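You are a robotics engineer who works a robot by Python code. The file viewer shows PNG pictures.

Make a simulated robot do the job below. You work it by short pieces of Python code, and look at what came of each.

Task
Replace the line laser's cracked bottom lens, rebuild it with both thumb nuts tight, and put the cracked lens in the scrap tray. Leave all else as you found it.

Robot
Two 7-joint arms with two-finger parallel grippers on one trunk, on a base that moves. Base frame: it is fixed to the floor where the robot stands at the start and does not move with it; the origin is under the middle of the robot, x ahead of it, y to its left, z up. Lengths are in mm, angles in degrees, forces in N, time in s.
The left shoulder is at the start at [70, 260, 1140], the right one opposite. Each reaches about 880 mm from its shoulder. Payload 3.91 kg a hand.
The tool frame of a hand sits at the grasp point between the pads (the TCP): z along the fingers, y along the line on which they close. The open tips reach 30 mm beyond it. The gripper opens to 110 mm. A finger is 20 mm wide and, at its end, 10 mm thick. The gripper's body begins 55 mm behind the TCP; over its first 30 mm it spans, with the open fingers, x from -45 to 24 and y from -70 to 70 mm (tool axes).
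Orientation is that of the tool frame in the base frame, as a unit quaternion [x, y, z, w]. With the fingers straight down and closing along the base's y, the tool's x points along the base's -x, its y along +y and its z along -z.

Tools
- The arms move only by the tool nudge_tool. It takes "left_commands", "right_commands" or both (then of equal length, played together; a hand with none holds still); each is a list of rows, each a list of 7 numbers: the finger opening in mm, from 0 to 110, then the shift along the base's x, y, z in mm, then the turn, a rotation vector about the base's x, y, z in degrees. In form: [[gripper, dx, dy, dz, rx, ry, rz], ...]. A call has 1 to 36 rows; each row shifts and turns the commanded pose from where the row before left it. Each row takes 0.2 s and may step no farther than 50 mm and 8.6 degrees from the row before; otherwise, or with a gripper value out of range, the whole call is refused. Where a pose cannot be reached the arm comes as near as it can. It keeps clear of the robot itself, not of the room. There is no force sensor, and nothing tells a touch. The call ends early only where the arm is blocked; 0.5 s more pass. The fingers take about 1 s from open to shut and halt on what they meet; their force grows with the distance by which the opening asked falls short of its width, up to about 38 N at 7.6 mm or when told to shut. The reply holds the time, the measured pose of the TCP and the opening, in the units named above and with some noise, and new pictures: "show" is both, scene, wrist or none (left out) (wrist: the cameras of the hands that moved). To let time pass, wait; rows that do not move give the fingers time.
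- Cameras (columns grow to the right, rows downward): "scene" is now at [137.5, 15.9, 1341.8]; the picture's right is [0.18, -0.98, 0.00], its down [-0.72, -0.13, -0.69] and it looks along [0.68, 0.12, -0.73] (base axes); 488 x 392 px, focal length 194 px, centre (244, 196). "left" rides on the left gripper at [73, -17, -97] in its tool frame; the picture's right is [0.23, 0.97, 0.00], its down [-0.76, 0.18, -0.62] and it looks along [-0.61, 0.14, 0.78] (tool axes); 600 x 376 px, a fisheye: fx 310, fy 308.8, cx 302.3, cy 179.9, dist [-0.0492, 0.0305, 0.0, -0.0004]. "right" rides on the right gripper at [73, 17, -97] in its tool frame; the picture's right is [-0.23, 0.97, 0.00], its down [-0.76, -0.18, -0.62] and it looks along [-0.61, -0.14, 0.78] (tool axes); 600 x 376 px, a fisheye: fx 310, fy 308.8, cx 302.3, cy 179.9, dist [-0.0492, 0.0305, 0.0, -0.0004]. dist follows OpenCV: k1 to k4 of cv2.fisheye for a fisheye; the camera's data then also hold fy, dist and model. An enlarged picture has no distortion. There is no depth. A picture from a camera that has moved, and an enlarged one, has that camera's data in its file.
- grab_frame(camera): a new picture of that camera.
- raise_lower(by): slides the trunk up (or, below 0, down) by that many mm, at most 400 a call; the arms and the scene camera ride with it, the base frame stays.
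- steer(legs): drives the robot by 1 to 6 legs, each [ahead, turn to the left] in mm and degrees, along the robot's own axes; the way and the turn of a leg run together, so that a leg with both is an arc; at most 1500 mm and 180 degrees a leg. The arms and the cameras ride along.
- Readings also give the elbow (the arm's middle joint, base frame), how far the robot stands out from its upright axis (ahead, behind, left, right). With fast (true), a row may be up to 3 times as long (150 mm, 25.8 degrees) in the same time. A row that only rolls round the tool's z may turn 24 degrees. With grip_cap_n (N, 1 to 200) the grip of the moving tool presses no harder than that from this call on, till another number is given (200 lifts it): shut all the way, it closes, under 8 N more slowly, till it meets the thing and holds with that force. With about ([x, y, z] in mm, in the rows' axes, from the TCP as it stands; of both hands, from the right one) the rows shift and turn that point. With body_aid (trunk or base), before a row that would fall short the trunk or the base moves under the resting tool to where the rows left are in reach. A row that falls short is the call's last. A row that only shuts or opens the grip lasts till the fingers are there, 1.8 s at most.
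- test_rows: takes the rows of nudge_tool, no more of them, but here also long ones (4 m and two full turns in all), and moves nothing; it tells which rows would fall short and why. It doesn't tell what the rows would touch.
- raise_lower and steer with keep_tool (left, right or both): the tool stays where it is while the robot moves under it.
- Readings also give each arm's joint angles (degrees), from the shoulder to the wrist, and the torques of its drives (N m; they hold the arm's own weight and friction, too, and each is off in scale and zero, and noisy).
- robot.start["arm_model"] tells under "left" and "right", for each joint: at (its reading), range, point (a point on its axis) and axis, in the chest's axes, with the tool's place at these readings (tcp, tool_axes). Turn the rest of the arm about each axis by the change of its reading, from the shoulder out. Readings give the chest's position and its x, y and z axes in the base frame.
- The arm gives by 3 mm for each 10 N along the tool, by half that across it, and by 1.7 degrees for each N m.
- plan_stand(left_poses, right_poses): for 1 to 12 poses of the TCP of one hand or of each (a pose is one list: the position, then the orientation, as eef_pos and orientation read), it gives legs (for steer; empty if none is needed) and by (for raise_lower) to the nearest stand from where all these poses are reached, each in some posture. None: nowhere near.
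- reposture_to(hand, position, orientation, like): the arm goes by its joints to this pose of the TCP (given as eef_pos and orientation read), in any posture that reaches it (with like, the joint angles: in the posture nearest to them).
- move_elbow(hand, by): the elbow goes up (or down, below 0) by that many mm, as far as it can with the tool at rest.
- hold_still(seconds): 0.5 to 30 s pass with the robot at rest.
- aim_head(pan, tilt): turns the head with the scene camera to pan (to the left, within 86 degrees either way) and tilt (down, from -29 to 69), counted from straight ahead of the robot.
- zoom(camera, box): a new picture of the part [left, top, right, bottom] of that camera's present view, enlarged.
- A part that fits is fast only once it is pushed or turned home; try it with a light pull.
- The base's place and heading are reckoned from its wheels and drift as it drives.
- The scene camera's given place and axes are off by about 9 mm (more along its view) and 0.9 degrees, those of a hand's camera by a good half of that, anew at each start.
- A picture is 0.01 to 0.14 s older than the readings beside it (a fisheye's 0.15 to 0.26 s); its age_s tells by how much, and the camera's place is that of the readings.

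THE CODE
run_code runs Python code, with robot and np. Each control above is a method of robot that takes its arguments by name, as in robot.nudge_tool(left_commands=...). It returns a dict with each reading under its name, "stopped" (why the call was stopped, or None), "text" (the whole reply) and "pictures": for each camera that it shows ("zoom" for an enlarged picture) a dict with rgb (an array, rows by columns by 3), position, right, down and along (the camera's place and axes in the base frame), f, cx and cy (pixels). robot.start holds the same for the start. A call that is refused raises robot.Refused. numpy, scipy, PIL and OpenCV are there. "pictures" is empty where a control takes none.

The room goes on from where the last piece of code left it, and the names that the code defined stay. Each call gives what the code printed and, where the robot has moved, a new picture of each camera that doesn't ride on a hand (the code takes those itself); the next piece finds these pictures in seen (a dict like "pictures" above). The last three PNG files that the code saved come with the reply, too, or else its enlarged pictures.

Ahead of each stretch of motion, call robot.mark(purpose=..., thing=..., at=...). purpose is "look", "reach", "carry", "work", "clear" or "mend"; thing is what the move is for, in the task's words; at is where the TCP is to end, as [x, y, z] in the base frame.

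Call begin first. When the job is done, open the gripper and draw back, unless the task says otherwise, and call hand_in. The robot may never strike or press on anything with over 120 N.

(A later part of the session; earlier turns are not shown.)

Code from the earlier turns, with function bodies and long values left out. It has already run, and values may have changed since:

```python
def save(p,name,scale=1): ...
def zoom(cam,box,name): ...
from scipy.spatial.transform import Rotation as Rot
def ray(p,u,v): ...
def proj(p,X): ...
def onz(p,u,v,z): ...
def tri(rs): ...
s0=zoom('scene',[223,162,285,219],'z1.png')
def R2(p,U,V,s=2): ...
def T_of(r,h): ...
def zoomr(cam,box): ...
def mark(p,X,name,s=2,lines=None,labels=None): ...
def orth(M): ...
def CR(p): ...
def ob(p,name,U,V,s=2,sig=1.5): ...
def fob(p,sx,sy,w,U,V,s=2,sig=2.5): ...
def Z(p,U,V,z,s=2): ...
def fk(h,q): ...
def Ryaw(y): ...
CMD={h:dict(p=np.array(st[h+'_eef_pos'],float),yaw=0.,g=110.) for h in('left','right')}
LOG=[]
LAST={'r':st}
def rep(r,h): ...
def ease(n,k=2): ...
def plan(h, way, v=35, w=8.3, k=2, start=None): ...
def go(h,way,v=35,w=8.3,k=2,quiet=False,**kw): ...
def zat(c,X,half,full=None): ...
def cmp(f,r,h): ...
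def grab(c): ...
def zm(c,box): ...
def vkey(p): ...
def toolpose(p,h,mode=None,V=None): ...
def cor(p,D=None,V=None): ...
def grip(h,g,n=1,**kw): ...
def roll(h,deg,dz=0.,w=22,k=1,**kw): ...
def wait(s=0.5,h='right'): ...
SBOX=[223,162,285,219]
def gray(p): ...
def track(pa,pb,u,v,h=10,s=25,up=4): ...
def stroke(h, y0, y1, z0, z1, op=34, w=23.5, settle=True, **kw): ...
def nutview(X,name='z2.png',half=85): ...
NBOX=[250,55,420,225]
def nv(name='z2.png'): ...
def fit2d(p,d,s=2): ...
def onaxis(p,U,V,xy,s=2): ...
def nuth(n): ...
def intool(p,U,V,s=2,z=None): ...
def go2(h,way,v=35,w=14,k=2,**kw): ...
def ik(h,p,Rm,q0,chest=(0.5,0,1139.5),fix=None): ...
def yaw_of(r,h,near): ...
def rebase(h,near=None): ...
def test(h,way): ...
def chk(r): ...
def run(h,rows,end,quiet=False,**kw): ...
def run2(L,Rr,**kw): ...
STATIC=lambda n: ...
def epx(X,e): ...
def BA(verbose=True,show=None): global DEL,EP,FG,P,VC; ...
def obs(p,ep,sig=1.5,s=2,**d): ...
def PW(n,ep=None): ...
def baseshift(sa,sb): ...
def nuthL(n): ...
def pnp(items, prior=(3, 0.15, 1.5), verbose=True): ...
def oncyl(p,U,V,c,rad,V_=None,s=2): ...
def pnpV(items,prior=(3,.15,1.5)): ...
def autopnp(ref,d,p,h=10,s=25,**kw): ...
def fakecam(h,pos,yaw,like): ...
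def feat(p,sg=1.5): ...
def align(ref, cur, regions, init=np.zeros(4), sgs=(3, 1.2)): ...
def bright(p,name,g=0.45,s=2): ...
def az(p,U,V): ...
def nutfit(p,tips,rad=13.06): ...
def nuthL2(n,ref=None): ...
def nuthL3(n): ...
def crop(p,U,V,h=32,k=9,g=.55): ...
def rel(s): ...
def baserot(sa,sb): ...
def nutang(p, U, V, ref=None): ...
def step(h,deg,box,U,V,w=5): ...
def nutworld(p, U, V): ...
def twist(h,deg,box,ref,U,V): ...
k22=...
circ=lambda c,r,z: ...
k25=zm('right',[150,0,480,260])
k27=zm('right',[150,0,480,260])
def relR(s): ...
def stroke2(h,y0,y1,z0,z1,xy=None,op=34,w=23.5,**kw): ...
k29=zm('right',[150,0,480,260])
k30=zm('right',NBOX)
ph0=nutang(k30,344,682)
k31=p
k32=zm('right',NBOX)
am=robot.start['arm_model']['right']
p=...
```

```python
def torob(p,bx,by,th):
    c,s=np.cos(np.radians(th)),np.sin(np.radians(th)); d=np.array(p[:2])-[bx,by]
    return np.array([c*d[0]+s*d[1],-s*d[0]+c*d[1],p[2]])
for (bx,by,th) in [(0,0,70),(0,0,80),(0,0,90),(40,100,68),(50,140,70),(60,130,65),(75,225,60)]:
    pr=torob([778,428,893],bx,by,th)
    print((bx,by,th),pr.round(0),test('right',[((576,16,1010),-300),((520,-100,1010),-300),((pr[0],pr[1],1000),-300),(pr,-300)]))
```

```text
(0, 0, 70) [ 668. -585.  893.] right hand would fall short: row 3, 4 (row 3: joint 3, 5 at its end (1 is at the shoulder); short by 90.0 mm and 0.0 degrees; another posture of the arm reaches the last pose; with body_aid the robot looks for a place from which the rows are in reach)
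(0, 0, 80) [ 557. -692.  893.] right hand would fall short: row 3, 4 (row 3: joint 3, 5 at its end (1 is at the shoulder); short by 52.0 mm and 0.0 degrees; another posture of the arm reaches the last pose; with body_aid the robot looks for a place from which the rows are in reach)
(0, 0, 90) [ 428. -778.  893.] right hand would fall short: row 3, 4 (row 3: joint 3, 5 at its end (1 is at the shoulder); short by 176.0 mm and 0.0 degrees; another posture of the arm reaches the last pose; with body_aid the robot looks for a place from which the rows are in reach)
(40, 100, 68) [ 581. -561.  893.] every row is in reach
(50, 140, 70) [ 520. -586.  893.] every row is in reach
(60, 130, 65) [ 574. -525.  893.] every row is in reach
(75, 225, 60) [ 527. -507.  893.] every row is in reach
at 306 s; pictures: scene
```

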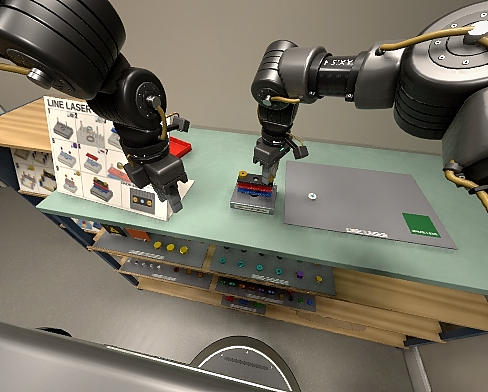

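```python
def emu(hold,legs,wyaw,way_after,pre):
    way=list(pre); x=y=th=0.
    for a,t in legs:
        n=max(2,int(abs(t)//12)+1)
        for i in range(n):
            tm=np.radians(th+t/n/2); x+=a/n*np.cos(tm); y+=a/n*np.sin(tm); th+=t/n
            way.append((torob(hold,x,y,th),wyaw-th))
    for p,yy in way_after: way.append((torob(p,x,y,th),yy-th))
    return way,(x,y,th)
pre=[((576,16,1005),-300),((612,-134,940),-300),((612,-134,892),-300),((620,-120,960),-300)]
after=[((700,120,1010),-280),((755,300,985),-270),((778,428,945),-270),((778,428,892),-270)]
for hold,legs in [((650,-60,1005),[[0,68],[140,0]]),((650,-60,1005),[[40,70],[100,0]]),((650,-60,1005),[[80,80]]),((650,-60,1005),[[0,60],[130,0]]),((650,-20,1005),[[30,66],[110,0]])]:
    way,st=emu(hold,legs,-290,after,pre+[(hold,-290)])
    print(legs,np.round(st),len(way),way[-5][0].round(0),way[-1][0].round(0),test('right',way))
```

```text
[[0, 68], [140, 0]] [ 52. 130.  68.] 17 [  48. -625. 1005.] [ 548. -561.  892.] right hand would fall short: row 10, 11, 12, 13, 14, 15 (row 10: joint 3, 5 at its end (1 is at the shoulder); short by 115.0 mm and 10.0 degrees; another posture of the arm reaches the last pose; with body_aid the robot looks for a place from which the rows are in reach)
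[[40, 70], [100, 0]] [ 65. 116.  70.] 17 [  35. -610. 1005.] [ 537. -563.  892.] right hand would fall short: row 9, 10, 11, 12, 13, 14, 15 (row 9: joint 3, 5 at its end (1 is at the shoulder); short by 12.0 mm and 1.0 degrees; another posture of the arm reaches the last pose; with body_aid the robot looks for a place from which the rows are in reach)
[[80, 80]] [57. 47. 80.] 16 [  -3. -603. 1005.] [ 500. -644.  892.] right hand would fall short: row 9, 10, 11, 12, 13, 14, 15 (row 9: joint 3, 5 at its end (1 is at the shoulder); short by 8.0 mm and 1.0 degrees; another posture of the arm reaches the last pose; with body_aid the robot looks for a place from which the rows are in reach)
[[0, 60], [130, 0]] [ 65. 113.  60.] 17 [ 143. -593. 1005.] [ 630. -460.  892.] right hand would fall short: row 10, 11, 12, 13, 14, 15 (row 10: joint 3, 5 at its end (1 is at the shoulder); short by 39.0 mm and 3.0 degrees; another posture of the arm reaches the last pose; with body_aid the robot looks for a place from which the rows are in reach)
[[30, 66], [110, 0]] [ 69. 116.  66.] 17 [ 112. -586. 1005.] [ 574. -521.  892.] right hand would fall short: row 10, 11, 12, 13, 14, 15 (row 10: joint 3, 5 at its end (1 is at the shoulder); short by 64.0 mm and 6.0 degrees; another posture of the arm reaches the last pose; with body_aid the robot looks for a place from which the rows are in reach)
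at 306 s; pictures: scene
```

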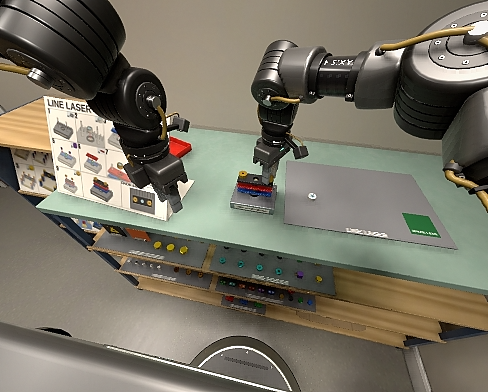

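```python
import re
pre=[((576,16,1005),-300),((612,-134,940),-300),((612,-134,892),-300),((620,-125,925),-300)]
for hold,legs,after in [((675,-50,925),[[0,50],[110,0]],[((745,130,935),-280),((770,300,935),-270),((775,422,930),-270),((775,422,892),-270)]),
                  ((675,-50,925),[[0,55],[120,0]],[((745,130,935),-280),((770,300,935),-270),((775,422,930),-270),((775,422,892),-270)]),
                  ((675,-50,925),[[0,60],[135,0]],[((745,130,935),-280),((770,300,935),-270),((775,422,930),-270),((775,422,892),-270)]),
                  ((680,-30,925),[[0,55],[120,0]],[((745,130,935),-280),((770,300,935),-270),((775,422,930),-270),((775,422,892),-270)]),
                  ((700,-30,925),[[0,55],[120,0]],[((745,130,935),-280),((770,300,935),-270),((775,422,930),-270),((775,422,892),-270)]),
                  ((680,-30,925),[[78,62]],[((745,130,935),-280),((770,300,935),-270),((775,422,930),-270),((775,422,892),-270)]),
                  ]:
    way,st=emu(hold,legs,-290,after,pre+[(hold,-290)])
    print(hold,legs,np.round(st),len(way),way[-5][0].round(0),way[-1][0].round(0),test('right',way)[:170])
```

```text
(675, -50, 925) [[0, 50], [110, 0]] [71. 84. 50.] 16 [ 286. -549.  925.] [ 711. -322.  892.] right hand would fall short: row 11, 12, 13, 15 (row 11: joint 3, 5 at its end (1 is at the shoulder); short by 37.0 mm and 0.0 degrees; another posture of the arm reache
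(675, -50, 925) [[0, 55], [120, 0]] [69. 98. 55.] 16 [ 226. -582.  925.] [ 670. -393.  892.] right hand would fall short: row 10, 11, 12, 13 (row 10: joint 3, 5 at its end (1 is at the shoulder); short by 44.0 mm and 4.0 degrees; another posture of the arm reache
(675, -50, 925) [[0, 60], [135, 0]] [ 68. 117.  60.] 17 [ 159. -610.  925.] [ 618. -460.  892.] right hand would fall short: row 11, 12, 13, 14 (row 11: joint 3, 5 at its end (1 is at the shoulder); short by 101.0 mm and 9.0 degrees; another posture of the arm reach
(680, -30, 925) [[0, 55], [120, 0]] [69. 98. 55.] 16 [ 245. -574.  925.] [ 670. -393.  892.] right hand would fall short: row 5, 10, 11, 12, 13 (row 5: joint 3 at its end (1 is at the shoulder); short by 8.0 mm and 1.0 degrees; another posture of the arm reaches 
(700, -30, 925) [[0, 55], [120, 0]] [69. 98. 55.] 16 [ 257. -591.  925.] [ 670. -393.  892.] right hand would fall short: row 5, 6, 10, 11, 12, 13 (row 5: joint 3 at its end (1 is at the shoulder); short by 29.0 mm and 2.0 degrees; another posture of the arm reac
(680, -30, 925) [[78, 62]] [64. 38. 62.] 15 [ 229. -576.  925.] [ 673. -448.  892.] right hand would fall short: row 5, 10, 11, 12 (row 5: joint 3 at its end (1 is at the shoulder); short by 8.0 mm and 1.0 degrees; another posture of the arm reaches the
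at 306 s; pictures: scene
```

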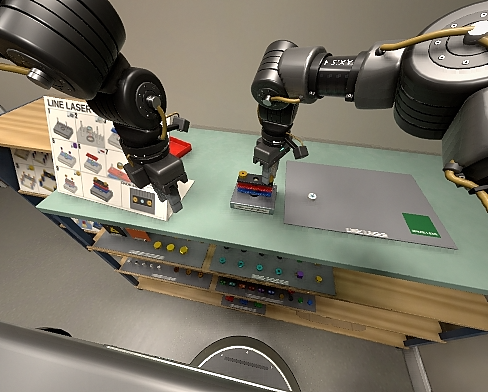

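```python
def emu2(hr,th1,legs,wyaw0,after,pre):
    c,s=np.cos(np.radians(th1)),np.sin(np.radians(th1)); hold=(c*hr[0]-s*hr[1],s*hr[0]+c*hr[1],hr[2]); wyaw=wyaw0+th1
    way=list(pre)+[(hr,wyaw0)]; x=y=0.; th=th1
    for a,t in legs:
        n=max(2,int(abs(t)//10)+1)
        for i in range(n):
            tm=np.radians(th+t/n/2); x+=a/n*np.cos(tm); y+=a/n*np.sin(tm); th+=t/n
            way.append((torob(hold,x,y,th),wyaw-th))
    for p,yy in after: way.append((torob(p,x,y,th),yy-th))
    return way,(x,y,th),np.round(hold)
pre=[((576,16,1005),-300),((612,-134,940),-300),((612,-134,892),-300),((620,-130,940),-300)]
after=[((750,250,990),-275),((770,340,965),-270),((775,422,935),-270),((775,422,892),-270)]
for hr,th1,legs in [((660,-110,1005),22,[[0,38],[115,0]]),((680,-130,1005),25,[[0,35],[115,0]]),((690,-140,1000),26,[[0,34],[115,0]]),((690,-140,1000),26,[[0,30],[110,0]]),((690,-140,1000),26,[[90,36]]),((690,-160,1000),27,[[0,33],[115,0]])]:
    way,st,hold=emu2(hr,th1,legs,-300,after,pre)
    print(hr,hold,legs,np.round(st),len(way),way[-5][0].round(0),way[-1][0].round(0),test('right',way)[:150])
g1=zm('scene',[60,200,460,392]); 
L=lambda x,z,y0=-500,y1=800:np.stack([np.full(30,x),np.linspace(y0,y1,30),np.full(30,z)],1)
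mark(cor(g1),None,'g1.png',lines=[L(397,852),L(397,0),circ((0,0),284,0),circ((0,0),284,250)])
```

```text
(660, -110, 1005) [ 653.  145. 1005.] [[0, 38], [115, 0]] [ 58. 100.  60.] 15 [ 337. -493. 1005.] [ 638. -460.  892.] right hand would fall short: row 11, 12 (row 11: joint 3, 5 at its end (1 is at the shoulder); short by 47.0 mm and 0.0 degrees; another posture of th
(680, -130, 1005) [ 671.  170. 1005.] [[0, 35], [115, 0]] [ 58. 100.  60.] 15 [ 367. -497. 1005.] [ 638. -460.  892.] right hand would fall short: row 11 (row 11: joint 3, 5 at its end (1 is at the shoulder); short by 20.0 mm and 0.0 degrees; another posture of the ar
(690, -140, 1000) [ 682.  177. 1000.] [[0, 34], [115, 0]] [ 58. 100.  60.] 15 [ 379. -502. 1000.] [ 638. -460.  892.] right hand would fall short: row 11 (row 11: joint 3, 5 at its end (1 is at the shoulder); short by 11.0 mm and 0.0 degrees; another posture of the ar
(690, -140, 1000) [ 682.  177. 1000.] [[0, 30], [110, 0]] [62. 91. 56.] 15 [ 418. -466. 1000.] [ 673. -407.  892.] every row is in reach
(690, -140, 1000) [ 682.  177. 1000.] [[90, 36]] [64. 62. 62.] 13 [ 392. -491. 1000.] [ 652. -459.  892.] every row is in reach
(690, -160, 1000) [ 687.  171. 1000.] [[0, 33], [115, 0]] [ 58. 100.  60.] 15 [ 377. -510. 1000.] [ 638. -460.  892.] right hand would fall short: row 11 (row 11: joint 3, 5 at its end (1 is at the shoulder); short by 20.0 mm and 0.0 degrees; another posture of the ar
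Traceback (most recent call last):
  File "code104", line 18, in <module>
    mark(cor(g1),None,'g1.png',lines=[L(397,852),L(397,0),circ((0,0),284,0),circ((0,0),284,250)])
                                                          ~~~~^^^^^^^^^^^^^
  File "code91", line 7, in <lambda>
    circ=lambda c,r,z:np.stack([c[0]+r*np.cos(th),c[1]+r*np.sin(th),np.full(len(th),z)],1)
                                                                            ~~~^^^^
TypeError: object of type 'int' has no len()
at 306 s; pictures: scene, 487_zoom.png
```

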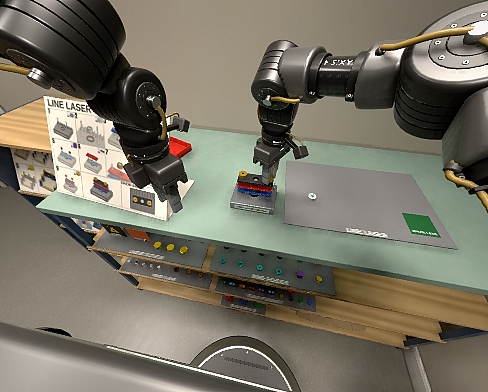

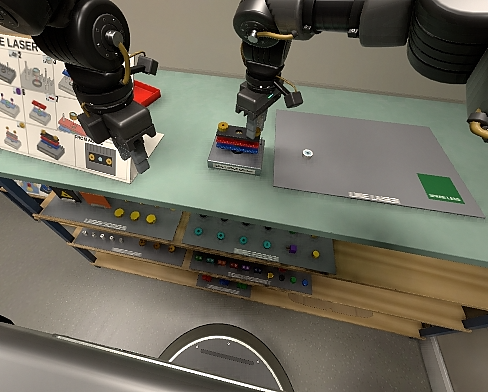

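```python
def circ(c,r,z):
    a=np.radians(np.arange(0,361,5.)); return np.stack([c[0]+r*np.cos(a),c[1]+r*np.sin(a),np.full(len(a),float(z))],1)
def arc(c,r,z,a0=-70,a1=70):
    a=np.radians(np.arange(a0,a1+1,5.)); return np.stack([c[0]+r*np.cos(a),c[1]+r*np.sin(a),np.full(len(a),float(z))],1)
g1=zm('scene',[130,235,360,392])
mark(cor(g1),None,'g1.png',lines=[L(397,852),L(397,0),L(450,0),L(500,0),arc((0,0),284,0),arc((0,0),284,250)])
g2=zm('scene',[20,150,220,330]); mark(cor(g2),None,'g2.png',lines=[L(397,852,0,1200),L(397,0,0,1500),L(450,0,0,1500),L(500,0,0,1500)])
g3=zm('scene',[320,240,488,392]); mark(cor(g3),None,'g3.png',lines=[L(397,852,-900,0),L(397,0,-1200,0),L(450,0,-1200,0),L(500,0,-1200,0)])
```

```text
at 306 s; pictures: g1.png, g2.png, g3.png
```

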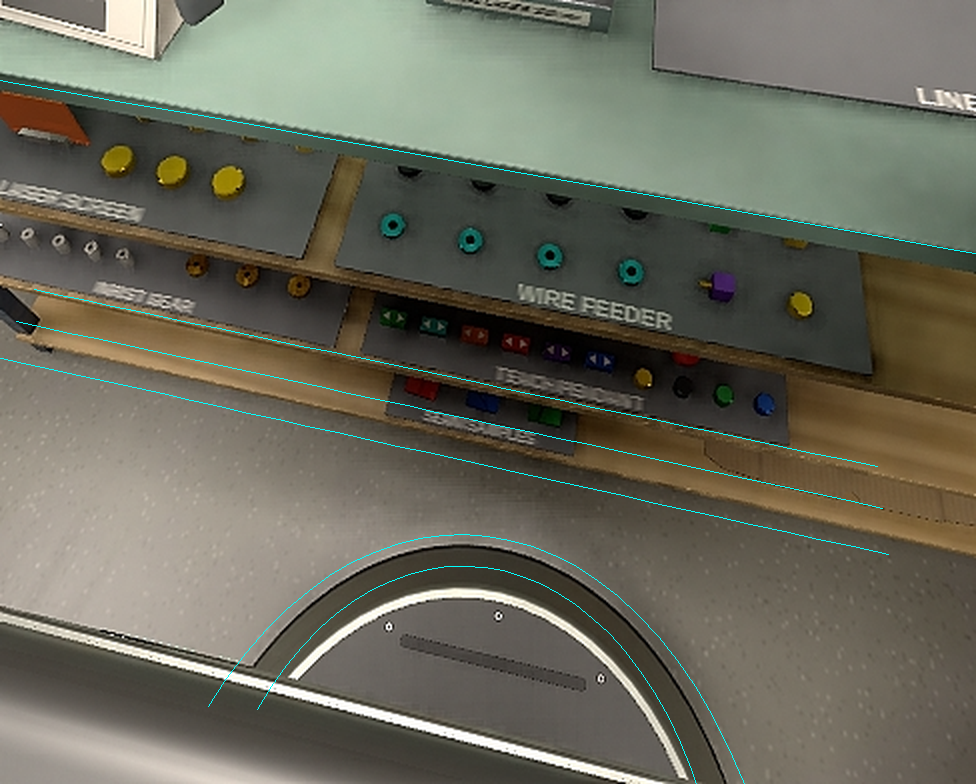

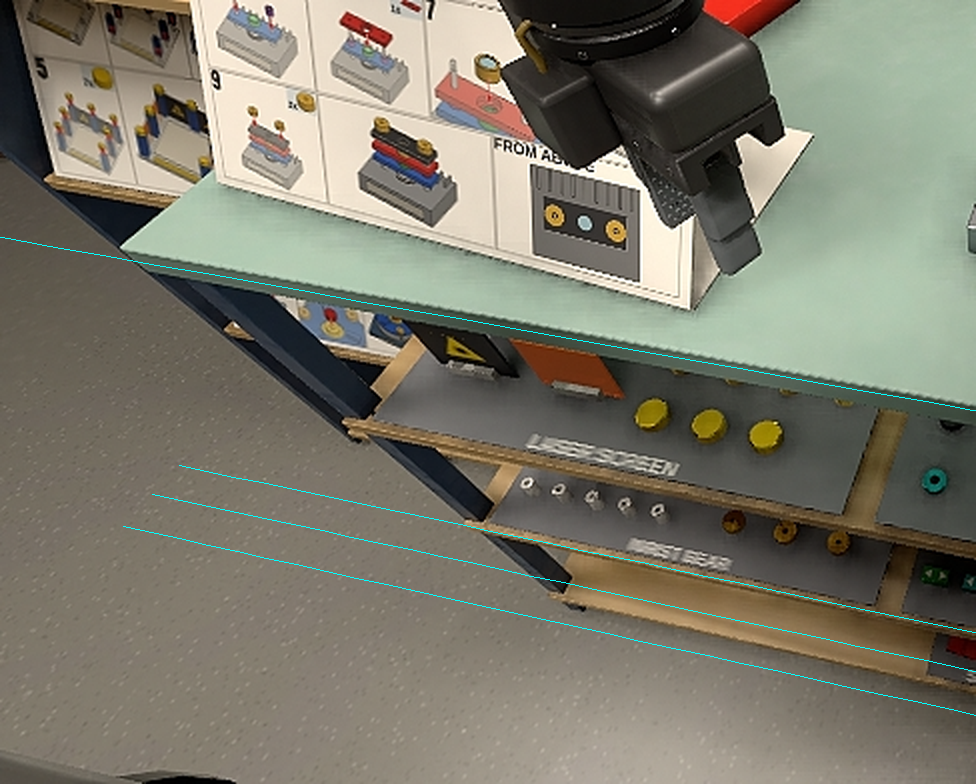

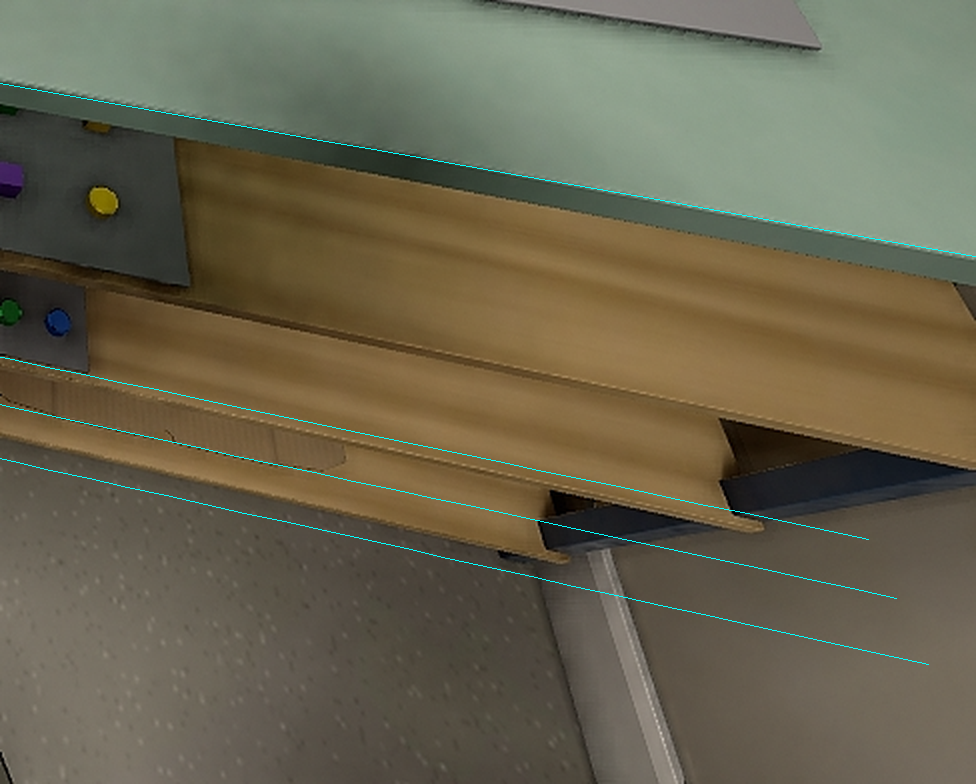

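```python
robot.mark(purpose='clear',thing='right thumb nut',at=[576,16,1002])
e=dict(CMD['right']); e['yaw']=-299.2; e['g']=36.; e['p']=e['p']+[0,0,0.6]
run('right',[[0,0,0,0.6,0,0,0.8],[36,0,0,0,0,0,0]],e)
robot.mark(purpose='reach',thing='cracked lens',at=[612.5,-134.3,891])
r=go('right',[((576,15,1002),-299.2,38),((588,-35,1000),-299.5,40),((608,-118,960),-300,40),((612.5,-134.3,930),-300,40)],v=[14,30,35,25])
wait()
k33=zm('right',NBOX); mark(cor(k33),[(612.5,-134,871.4)],'k33.png')
s=zm('scene',SBOX); mark(cor(s),None,'s.png'); print(baserot(s0,s),relR(s),rel(s))
```

```text
right t 306.5 stop None cmd [576.   16.1 978.6] -299.2 | err [-0.8 -0.2  0.9] [ 0.06 -0.1  -0.13] w 35.4
   q [113.9, -9.6, -116.3, 65.7, -71.7, 33.6, 104.7] tq [15.42, 5.73, 8.03, -2.16, 0.17, -0.18, -0.09] chest [-0.6, 0.3, 1140.1]
right t 309.0 stop None cmd [ 612.5 -134.3  930. ] -300.0 | err [-2.6 -0.6  0.3] [ 0.11 -0.2   0.  ] w 39.4
   q [111.1, 8.3, -123.2, 75.7, -65.4, 27.3, 97.3] tq [16.16, 1.67, 7.73, -2.31, 0.27, 0.11, -0.29] chest [-0.5, 0.1, 1140.6]
right t 309.6 stop None cmd [ 612.5 -134.3  930. ] -300.0 | err [-2.4 -0.7  0.4] [ 0.11 -0.2   0.  ] w 39.4
   q [111.1, 8.3, -123.3, 75.7, -65.5, 27.4, 97.2] tq [17.1, 1.75, 8.33, -1.62, 0.26, 0.02, -0.11] chest [-0.4, 0.2, 1140.6]
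(np.float64(-0.42), 0.98) (array([0., 1.]), array([ 1.  , -0.25]), 0.98, 0.99) ('nut', array([2., 1.]), 'base', array([1. , 0.5]), 'plate', array([2.  , 0.75]))
at 310 s; pictures: scene, k33.png, s.png
```

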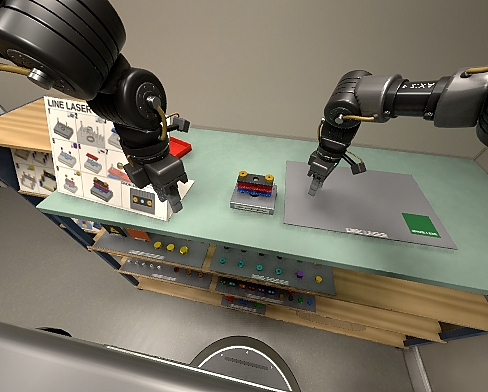

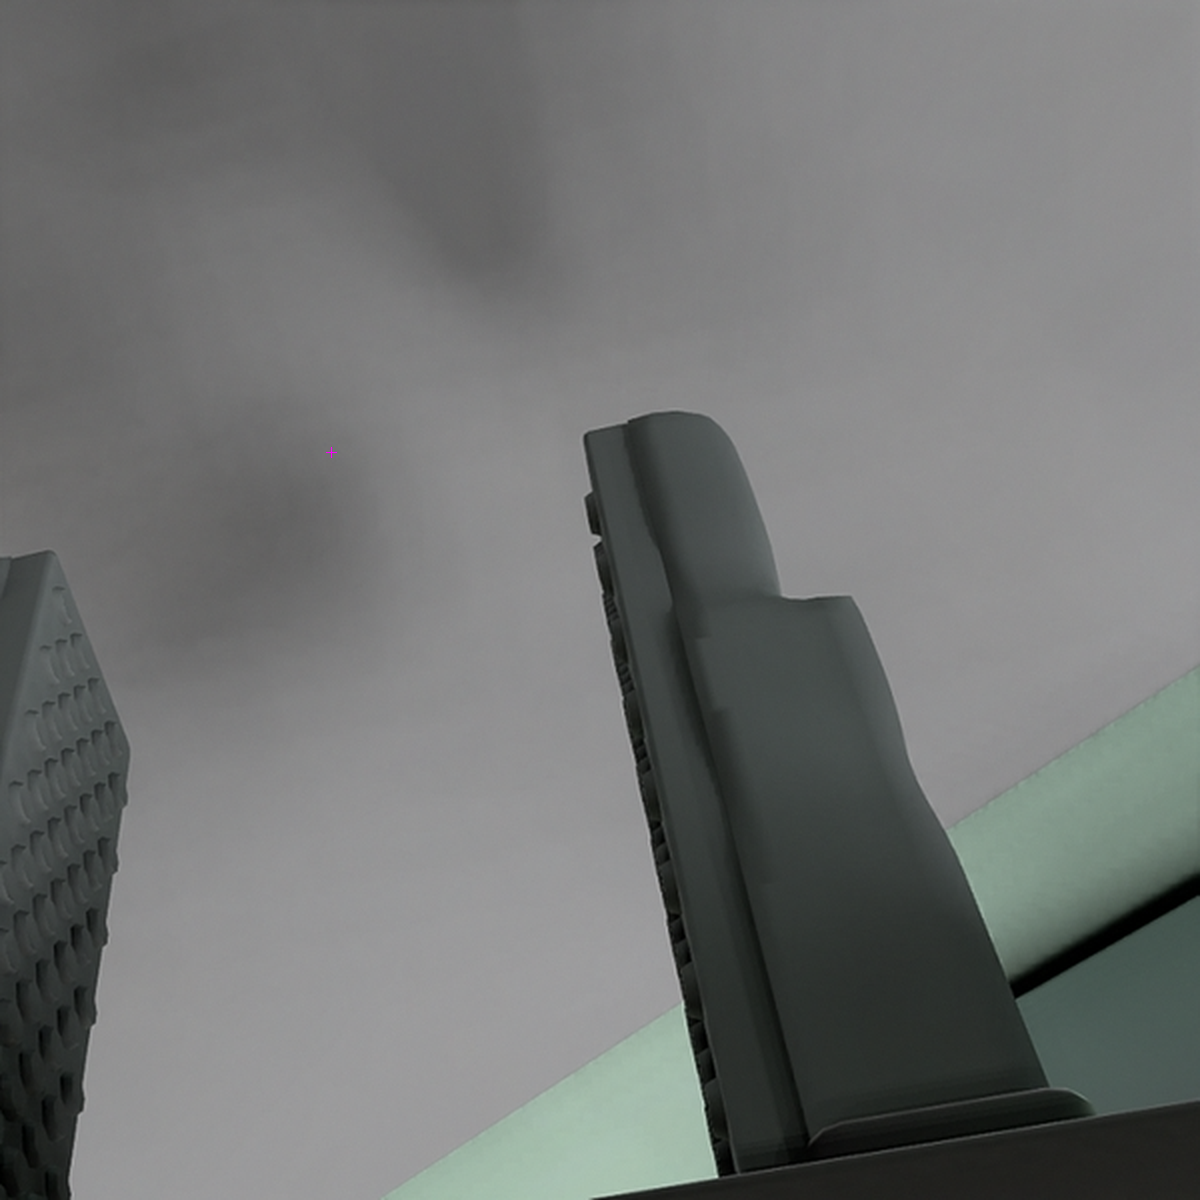

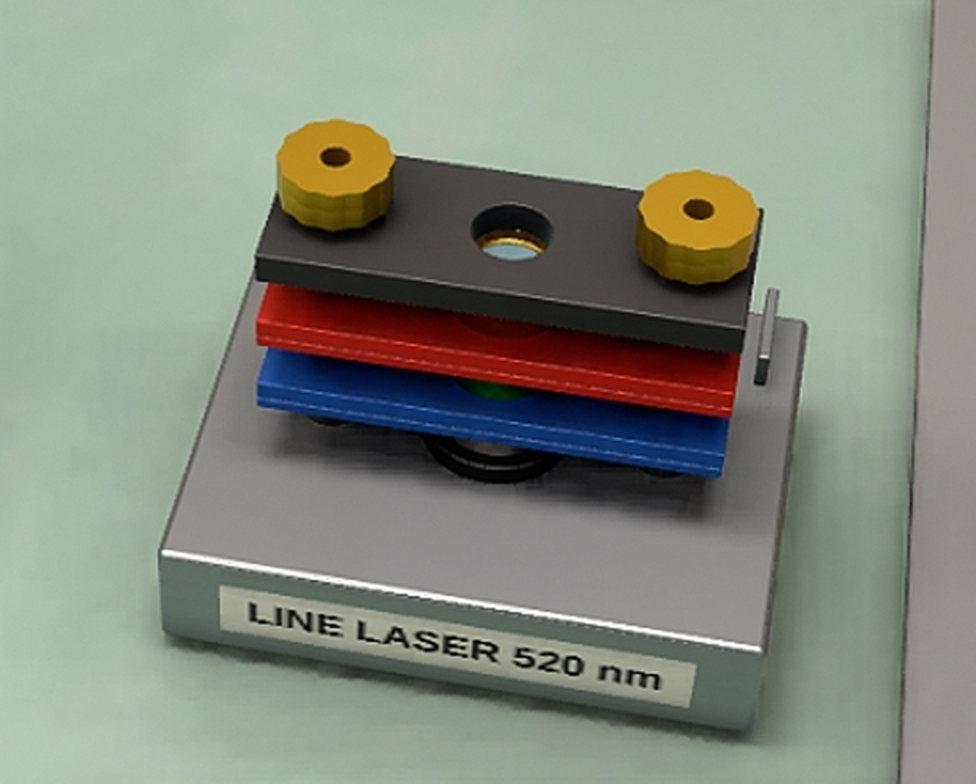

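```python
f34=grab('right'); mark(cor(f34),[(612.5,-134,871.4)],'f34.png')
g4=zm('scene',[280,160,350,216]); mark(cor(g4),[(612.5,-134,871.4)],'g4.png')
print(Z(k29,51,711,871.4),Z(k27,48,703,871.4),Z(k25,1038,667,871.4),Z(k22,1026,646,871.4))
```

```text
[ 611.07 -132.92  871.4 ] [ 613.02 -133.65  871.4 ] [ 613.45 -133.77  871.4 ] [ 612.02 -133.91  871.4 ]
at 310 s; pictures: f34.png, g4.png
```

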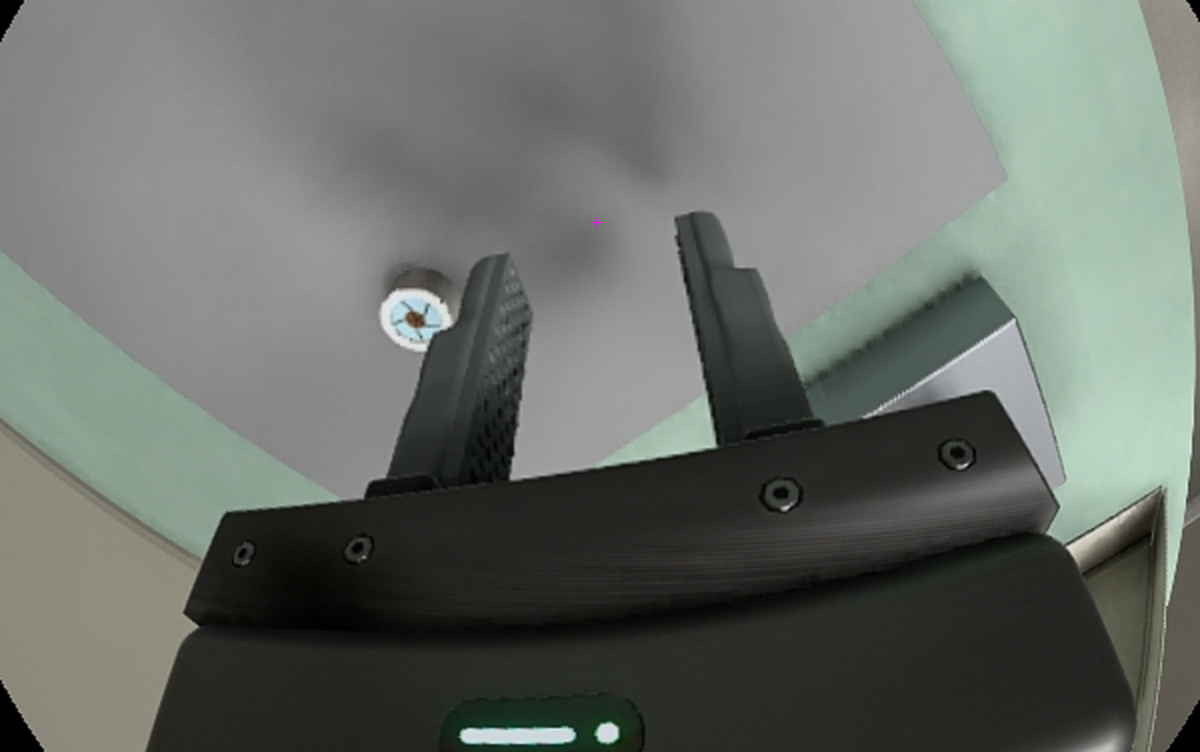

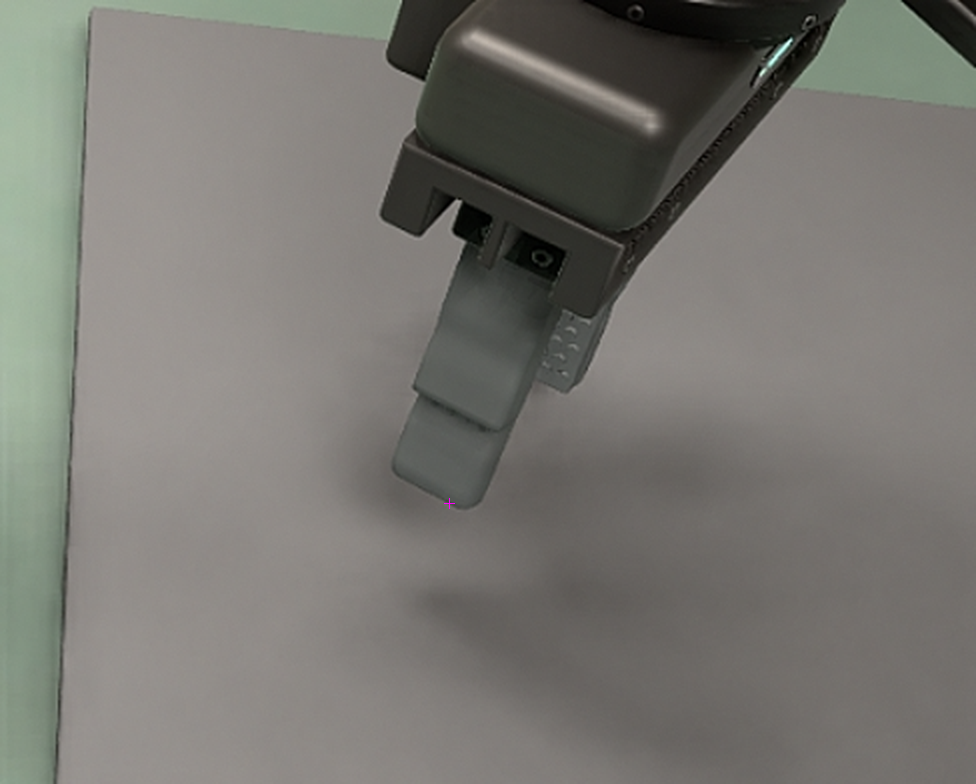

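```python
k35=zm('right',[170,120,250,200]); mark(cor(k35),None,'k35.png')
print(Z(f34,415,319,871.4))
g5=grab('scene'); X=Z(f34,415,319,871.4); print(proj(cor(g5),[X]))
g6=zm('scene',[140,100,480,300]); mark(cor(g6),[X],'g6.png')
```

```text
[ 679.68 -151.    871.4 ]
[[316.16 183.11]]
at 310 s; pictures: k35.png, g6.png
```

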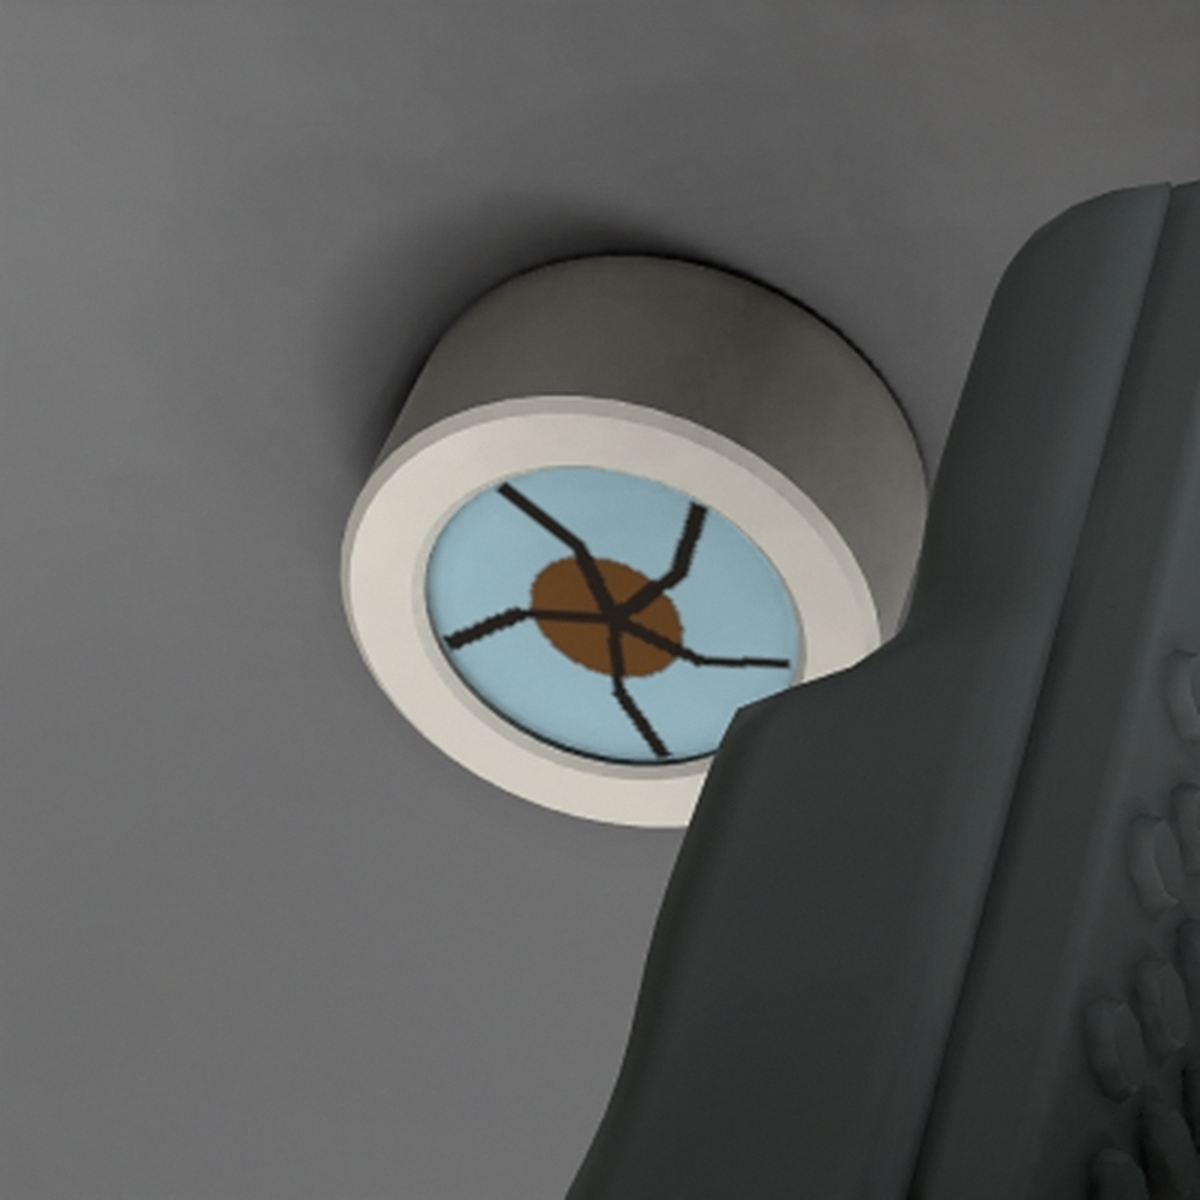

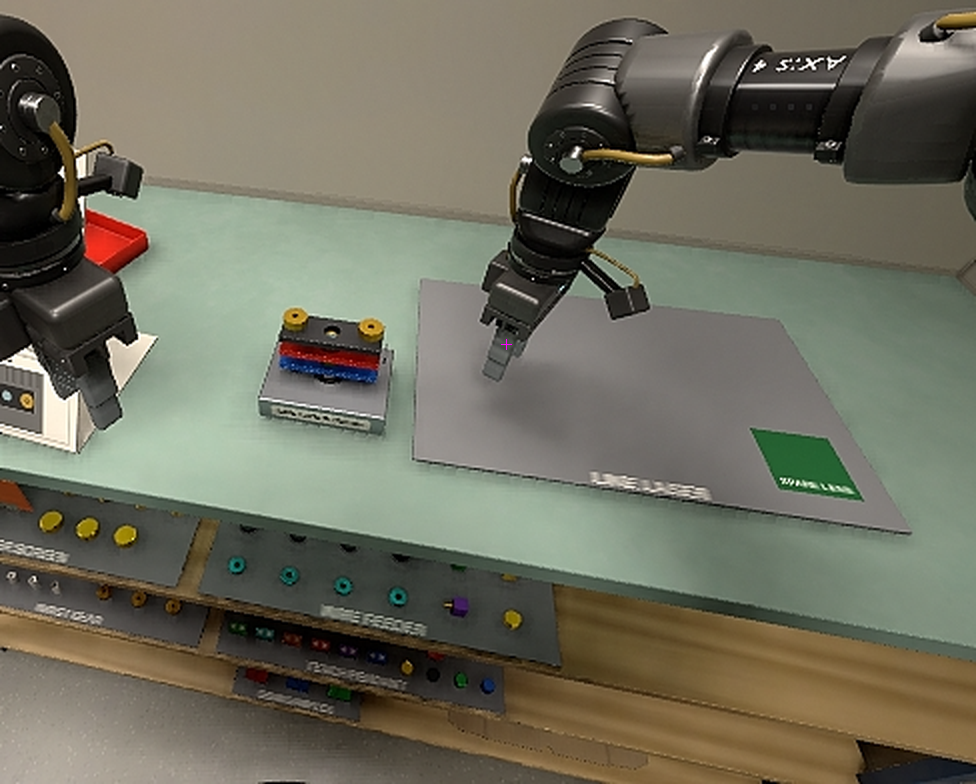

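```python
X=Z(k35,613,615,871.4); print(X)
print(test('right',[((681,-150.5,920),-300),((681,-150.5,889),-300),((690,-140,1000),-300)]))
tgt=np.array([X[0]+1,X[1]+0.3,914.])
robot.mark(purpose='reach',thing='cracked lens',at=[float(tgt[0]),float(tgt[1]),889.5])
r=go('right',[(tgt+[-12,3,8],-300,40),(tgt,-300,40)],v=25)
wait()
k36=zm('right',NBOX); mark(cor(k36),[X],'k36.png')
```

```text
[ 679.65 -150.19  871.4 ]
every row is in reach
right t 310.7 stop None cmd [ 680.7 -149.9  914. ] -300.0 | err [-0.6  1.1  2. ] [ 0.21 -0.14  0.16] w 39.4
   q [105.3, -1.4, -134.7, 47.4, -64.3, 41.1, 82.2] tq [18.79, 2.11, 5.39, -3.32, 0.36, -0.12, -0.11] chest [-0.1, 0.3, 1140.6]
right t 311.2 stop None cmd [ 680.7 -149.9  914. ] -300.0 | err [-0.9 -0.8  0. ] [ 0.11 -0.2   0.16] w 39.4
   q [105.3, -1.2, -134.6, 47.6, -64.2, 40.8, 82.2] tq [17.87, 2.69, 5.05, -3.11, 0.33, -0.17, -0.18] chest [-0.2, 0.2, 1140.6]
at 311 s; pictures: scene, k36.png
```

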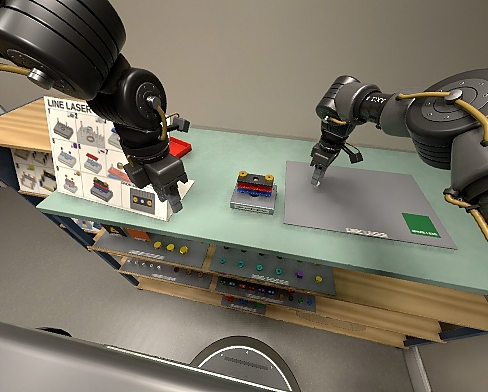

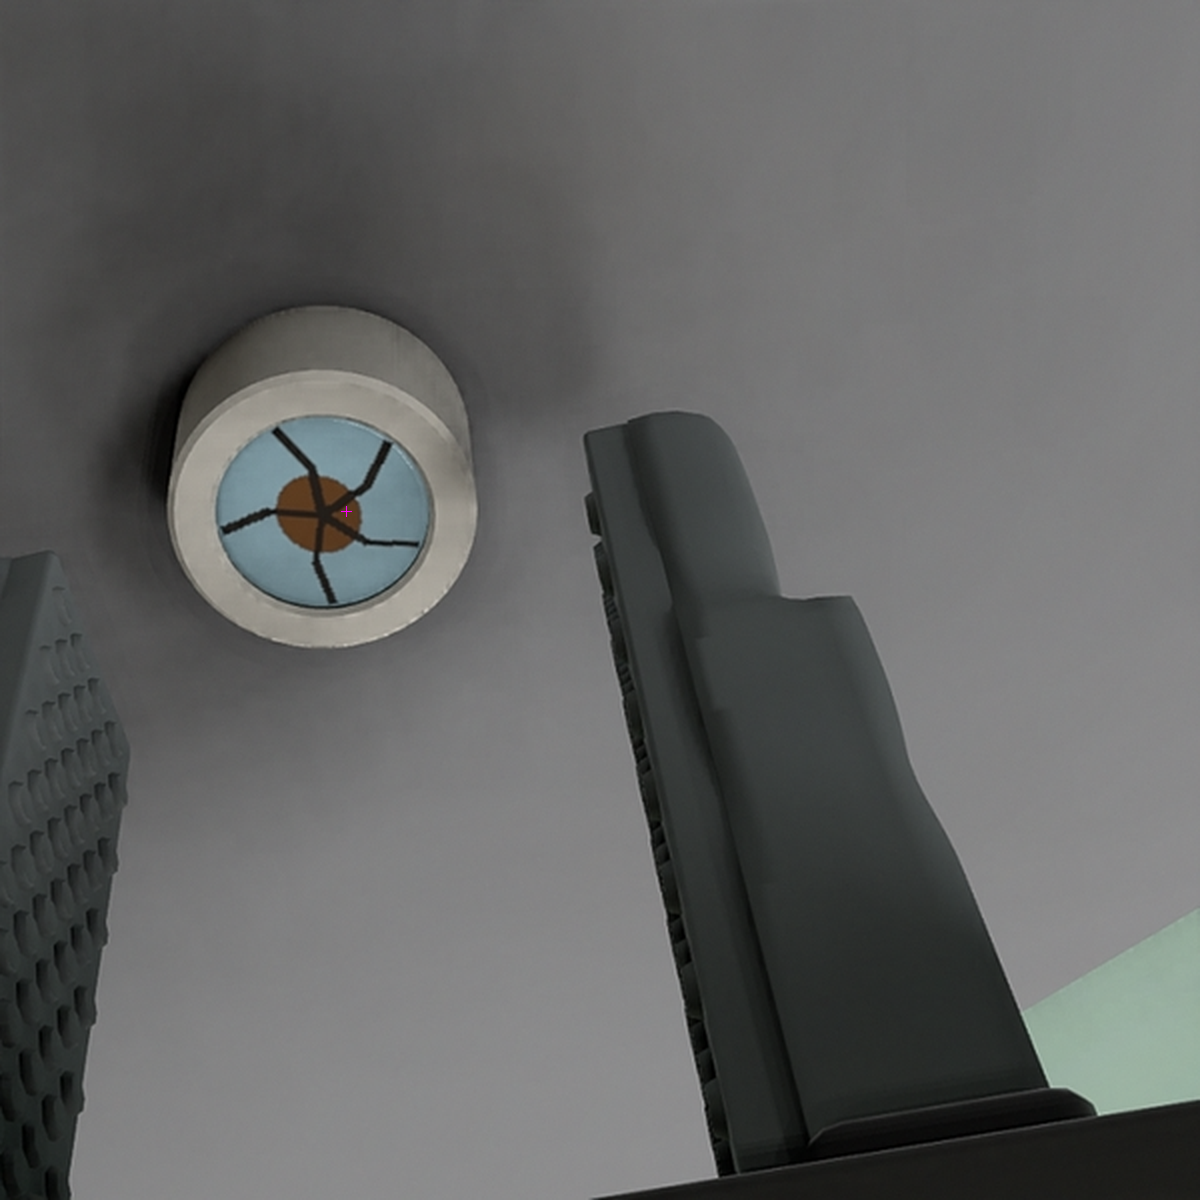

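```python
d=Z(k36,322,511,871.4)-toolpose(k36,'right')[0]; print(d,intool(k36,322,511))
tgt=CMD['right']['p']+d+[0,0,20.3]; print(tgt)
r=go('right',[(tgt,-300,36)],v=12)
r=grip('right',0,grip_cap_n=15)
k37=zm('right',NBOX); mark(cor(k37),None,'k37.png')
```

```text
[  0.81  -1.84 -42.98] [ 0.45 -1.73 44.76]
[ 681.47 -151.73  891.32]
right t 312.2 stop None cmd [ 681.5 -151.7  891.3] -300.0 | err [-1.1 -0.5  1.4] [ 0.21 -0.14  0.  ] w 35.4
   q [103.0, -0.9, -134.4, 47.0, -63.1, 39.1, 82.3] tq [18.87, 2.02, 5.48, -2.97, 0.28, -0.22, -0.08] chest [-0.5, 0.3, 1140.6]
right t 313.2 stop None cmd [ 681.5 -151.7  891.3] -300.0 | err [-0.4  0.3  0.5] [ 0.21 -0.14  0.  ] w 24.7
   q [102.9, -1.1, -134.6, 46.7, -63.1, 39.3, 82.2] tq [17.59, 1.57, 4.12, -3.44, 0.35, 0.03, -0.17] chest [-0.5, 0.2, 1140.6]
at 313 s; pictures: scene, k37.png
```

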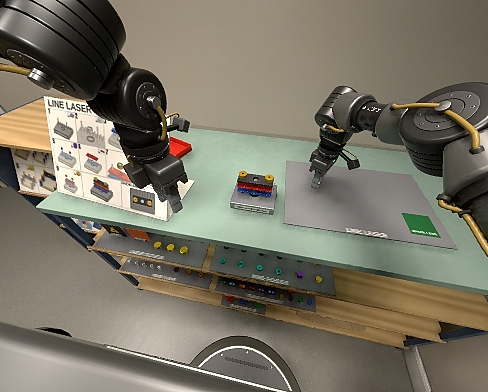

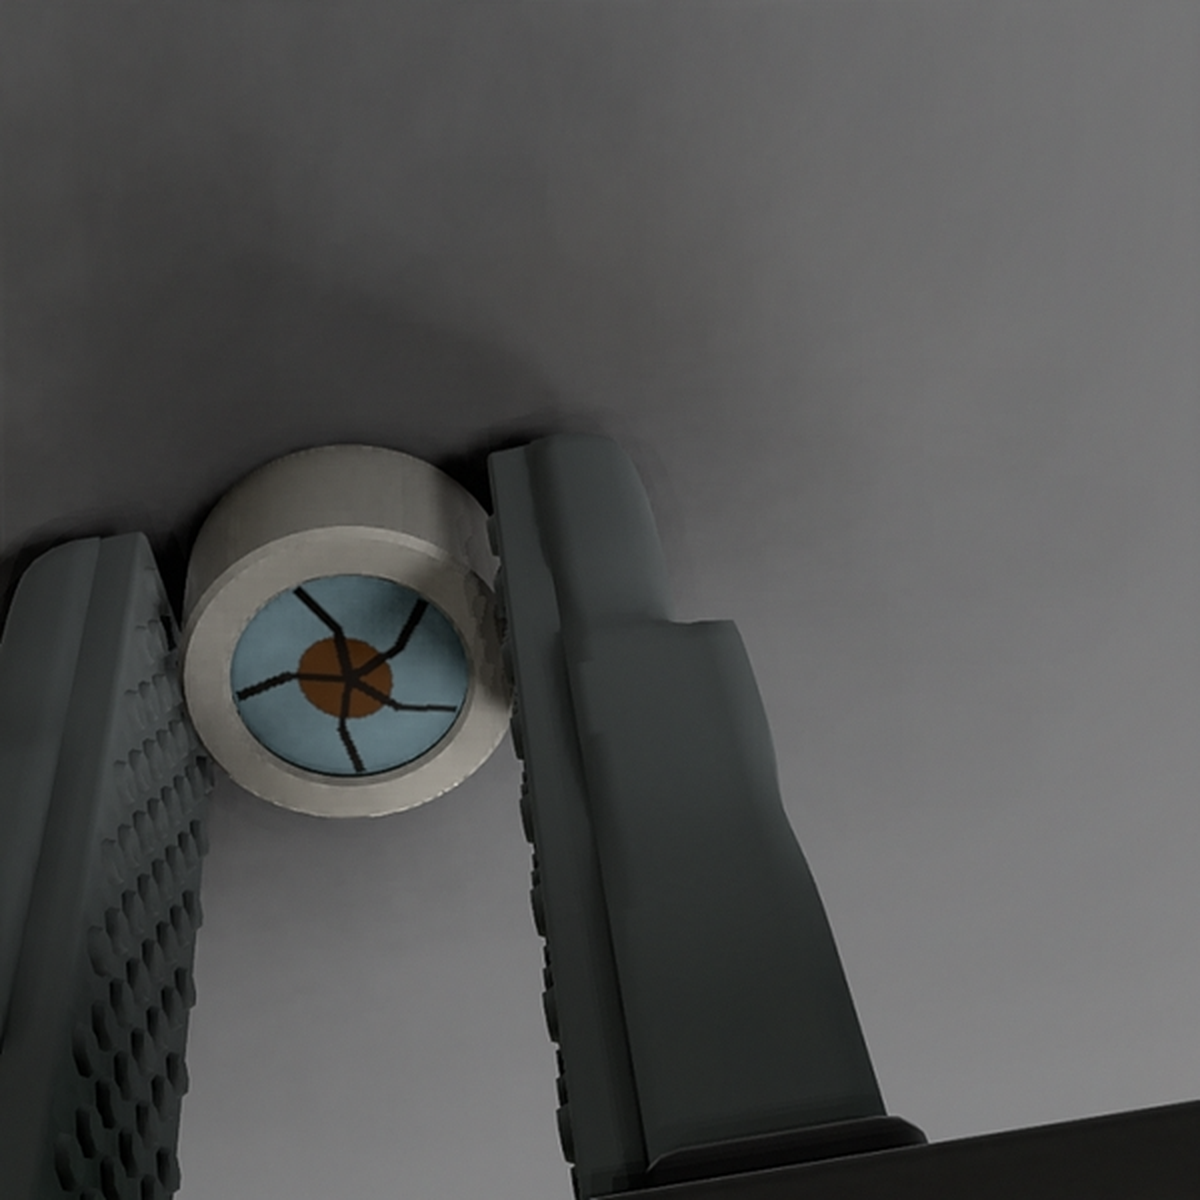

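```python
after=[((750,250,960),-275),((770,340,950),-270),((775,422,935),-270),((775,422,889),-270)]
for hr,th1,legs in [((688,-142,960),26,[[0,30],[110,0]]),((688,-142,960),26,[[90,36]]),((685,-150,960),27,[[90,35]]),((685,-150,960),27,[[60,33],[40,0]]),((685,-150,960),27,[[0,31],[110,0]]),((682,-152,960),27,[[45,31],[60,0]])]:
    way,st,hold=emu2(hr,th1,legs,-300,after,[])
    print(hr,hold,legs,np.round(st),len(way),way[-5][0].round(0),way[-1][0].round(0),test('right',way)[:150])
    # clearance of the arm's centre line from the sheet's ridge at the last pose
    q=np.array(LAST['r']['right_joint angles']); out=[]
    for p,y in way:
        q,e,el=ik('right',np.array(p,float),Ryaw(y).as_matrix(),q)
    pts=fk('right',q)[2]+[0.5,0,1139.5]; c,s=np.cos(np.radians(st[2])),np.sin(np.radians(st[2]))
    W=np.stack([st[0]+c*pts[:,0]-s*pts[:,1],st[1]+s*pts[:,0]+c*pts[:,1],pts[:,2]],1)
    seg=np.vstack([np.linspace(W[i],W[i+1],20) for i in range(1,6)]); rid=np.linspace([590,286,1111],[635,718,1111],60)
    print('    q',q.round(0),'elbow',W[3].round(0),'ridge dist',np.linalg.norm(seg[:,None]-rid[None],axis=2).min().round(0))
print(LAST['r']['right_elbow'], (fk('right',LAST['r']['right_joint angles'])[2]+[0.5,0,1139.5]).round(0))
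```

```text
(688, -142, 960) [681. 174. 960.] [[0, 30], [110, 0]] [62. 91. 56.] 11 [ 415. -467.  960.] [ 673. -407.  889.] every row is in reach
    q [ 105.   22. -145.   49.  -58.   42.   89.] elbow [ 615.  228. 1209.] ridge dist 96.0
(688, -142, 960) [681. 174. 960.] [[90, 36]] [64. 62. 62.] 9 [ 389. -492.  960.] [ 652. -459.  889.] every row is in reach
    q [ 106.   28. -144.   52.  -59.   39.   90.] elbow [ 626.  223. 1212.] ridge dist 103.0
(685, -150, 960) [678. 177. 960.] [[90, 35]] [63. 62. 62.] 9 [ 390. -489.  960.] [ 652. -459.  889.] every row is in reach
    q [ 106.   28. -143.   51.  -60.   39.   89.] elbow [ 626.  223. 1210.] ridge dist 102.0
(685, -150, 960) [678. 177. 960.] [[60, 33], [40, 0]] [63. 75. 60.] 11 [ 396. -482.  960.] [ 656. -443.  889.] every row is in reach
    q [ 106.   27. -143.   52.  -60.   39.   89.] elbow [ 626.  224. 1211.] ridge dist 103.0
(685, -150, 960) [678. 177. 960.] [[0, 31], [110, 0]] [58. 93. 58.] 11 [ 400. -481.  960.] [ 659. -434.  889.] every row is in reach
    q [ 106.   26. -143.   52.  -60.   38.   88.] elbow [ 623.  226. 1212.] ridge dist 102.0
(682, -152, 960) [677. 174. 960.] [[45, 31], [60, 0]] [65. 81. 58.] 11 [ 403. -470.  960.] [ 666. -422.  889.] every row is in reach
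    q [ 105.   24. -143.   50.  -60.   40.   89.] elbow [ 622.  225. 1209.] ridge dist 100.0
[441.8, -230.1, 1203.4] [[  70. -188. 1140.]
 [  70. -260. 1140.]
 [ 181. -258. 1165.]
 [ 444. -231. 1203.]
 [ 642. -122. 1142.]
 [ 681. -152. 1082.]
 [ 681. -152. 1027.]]
at 313 s; pictures: scene
```

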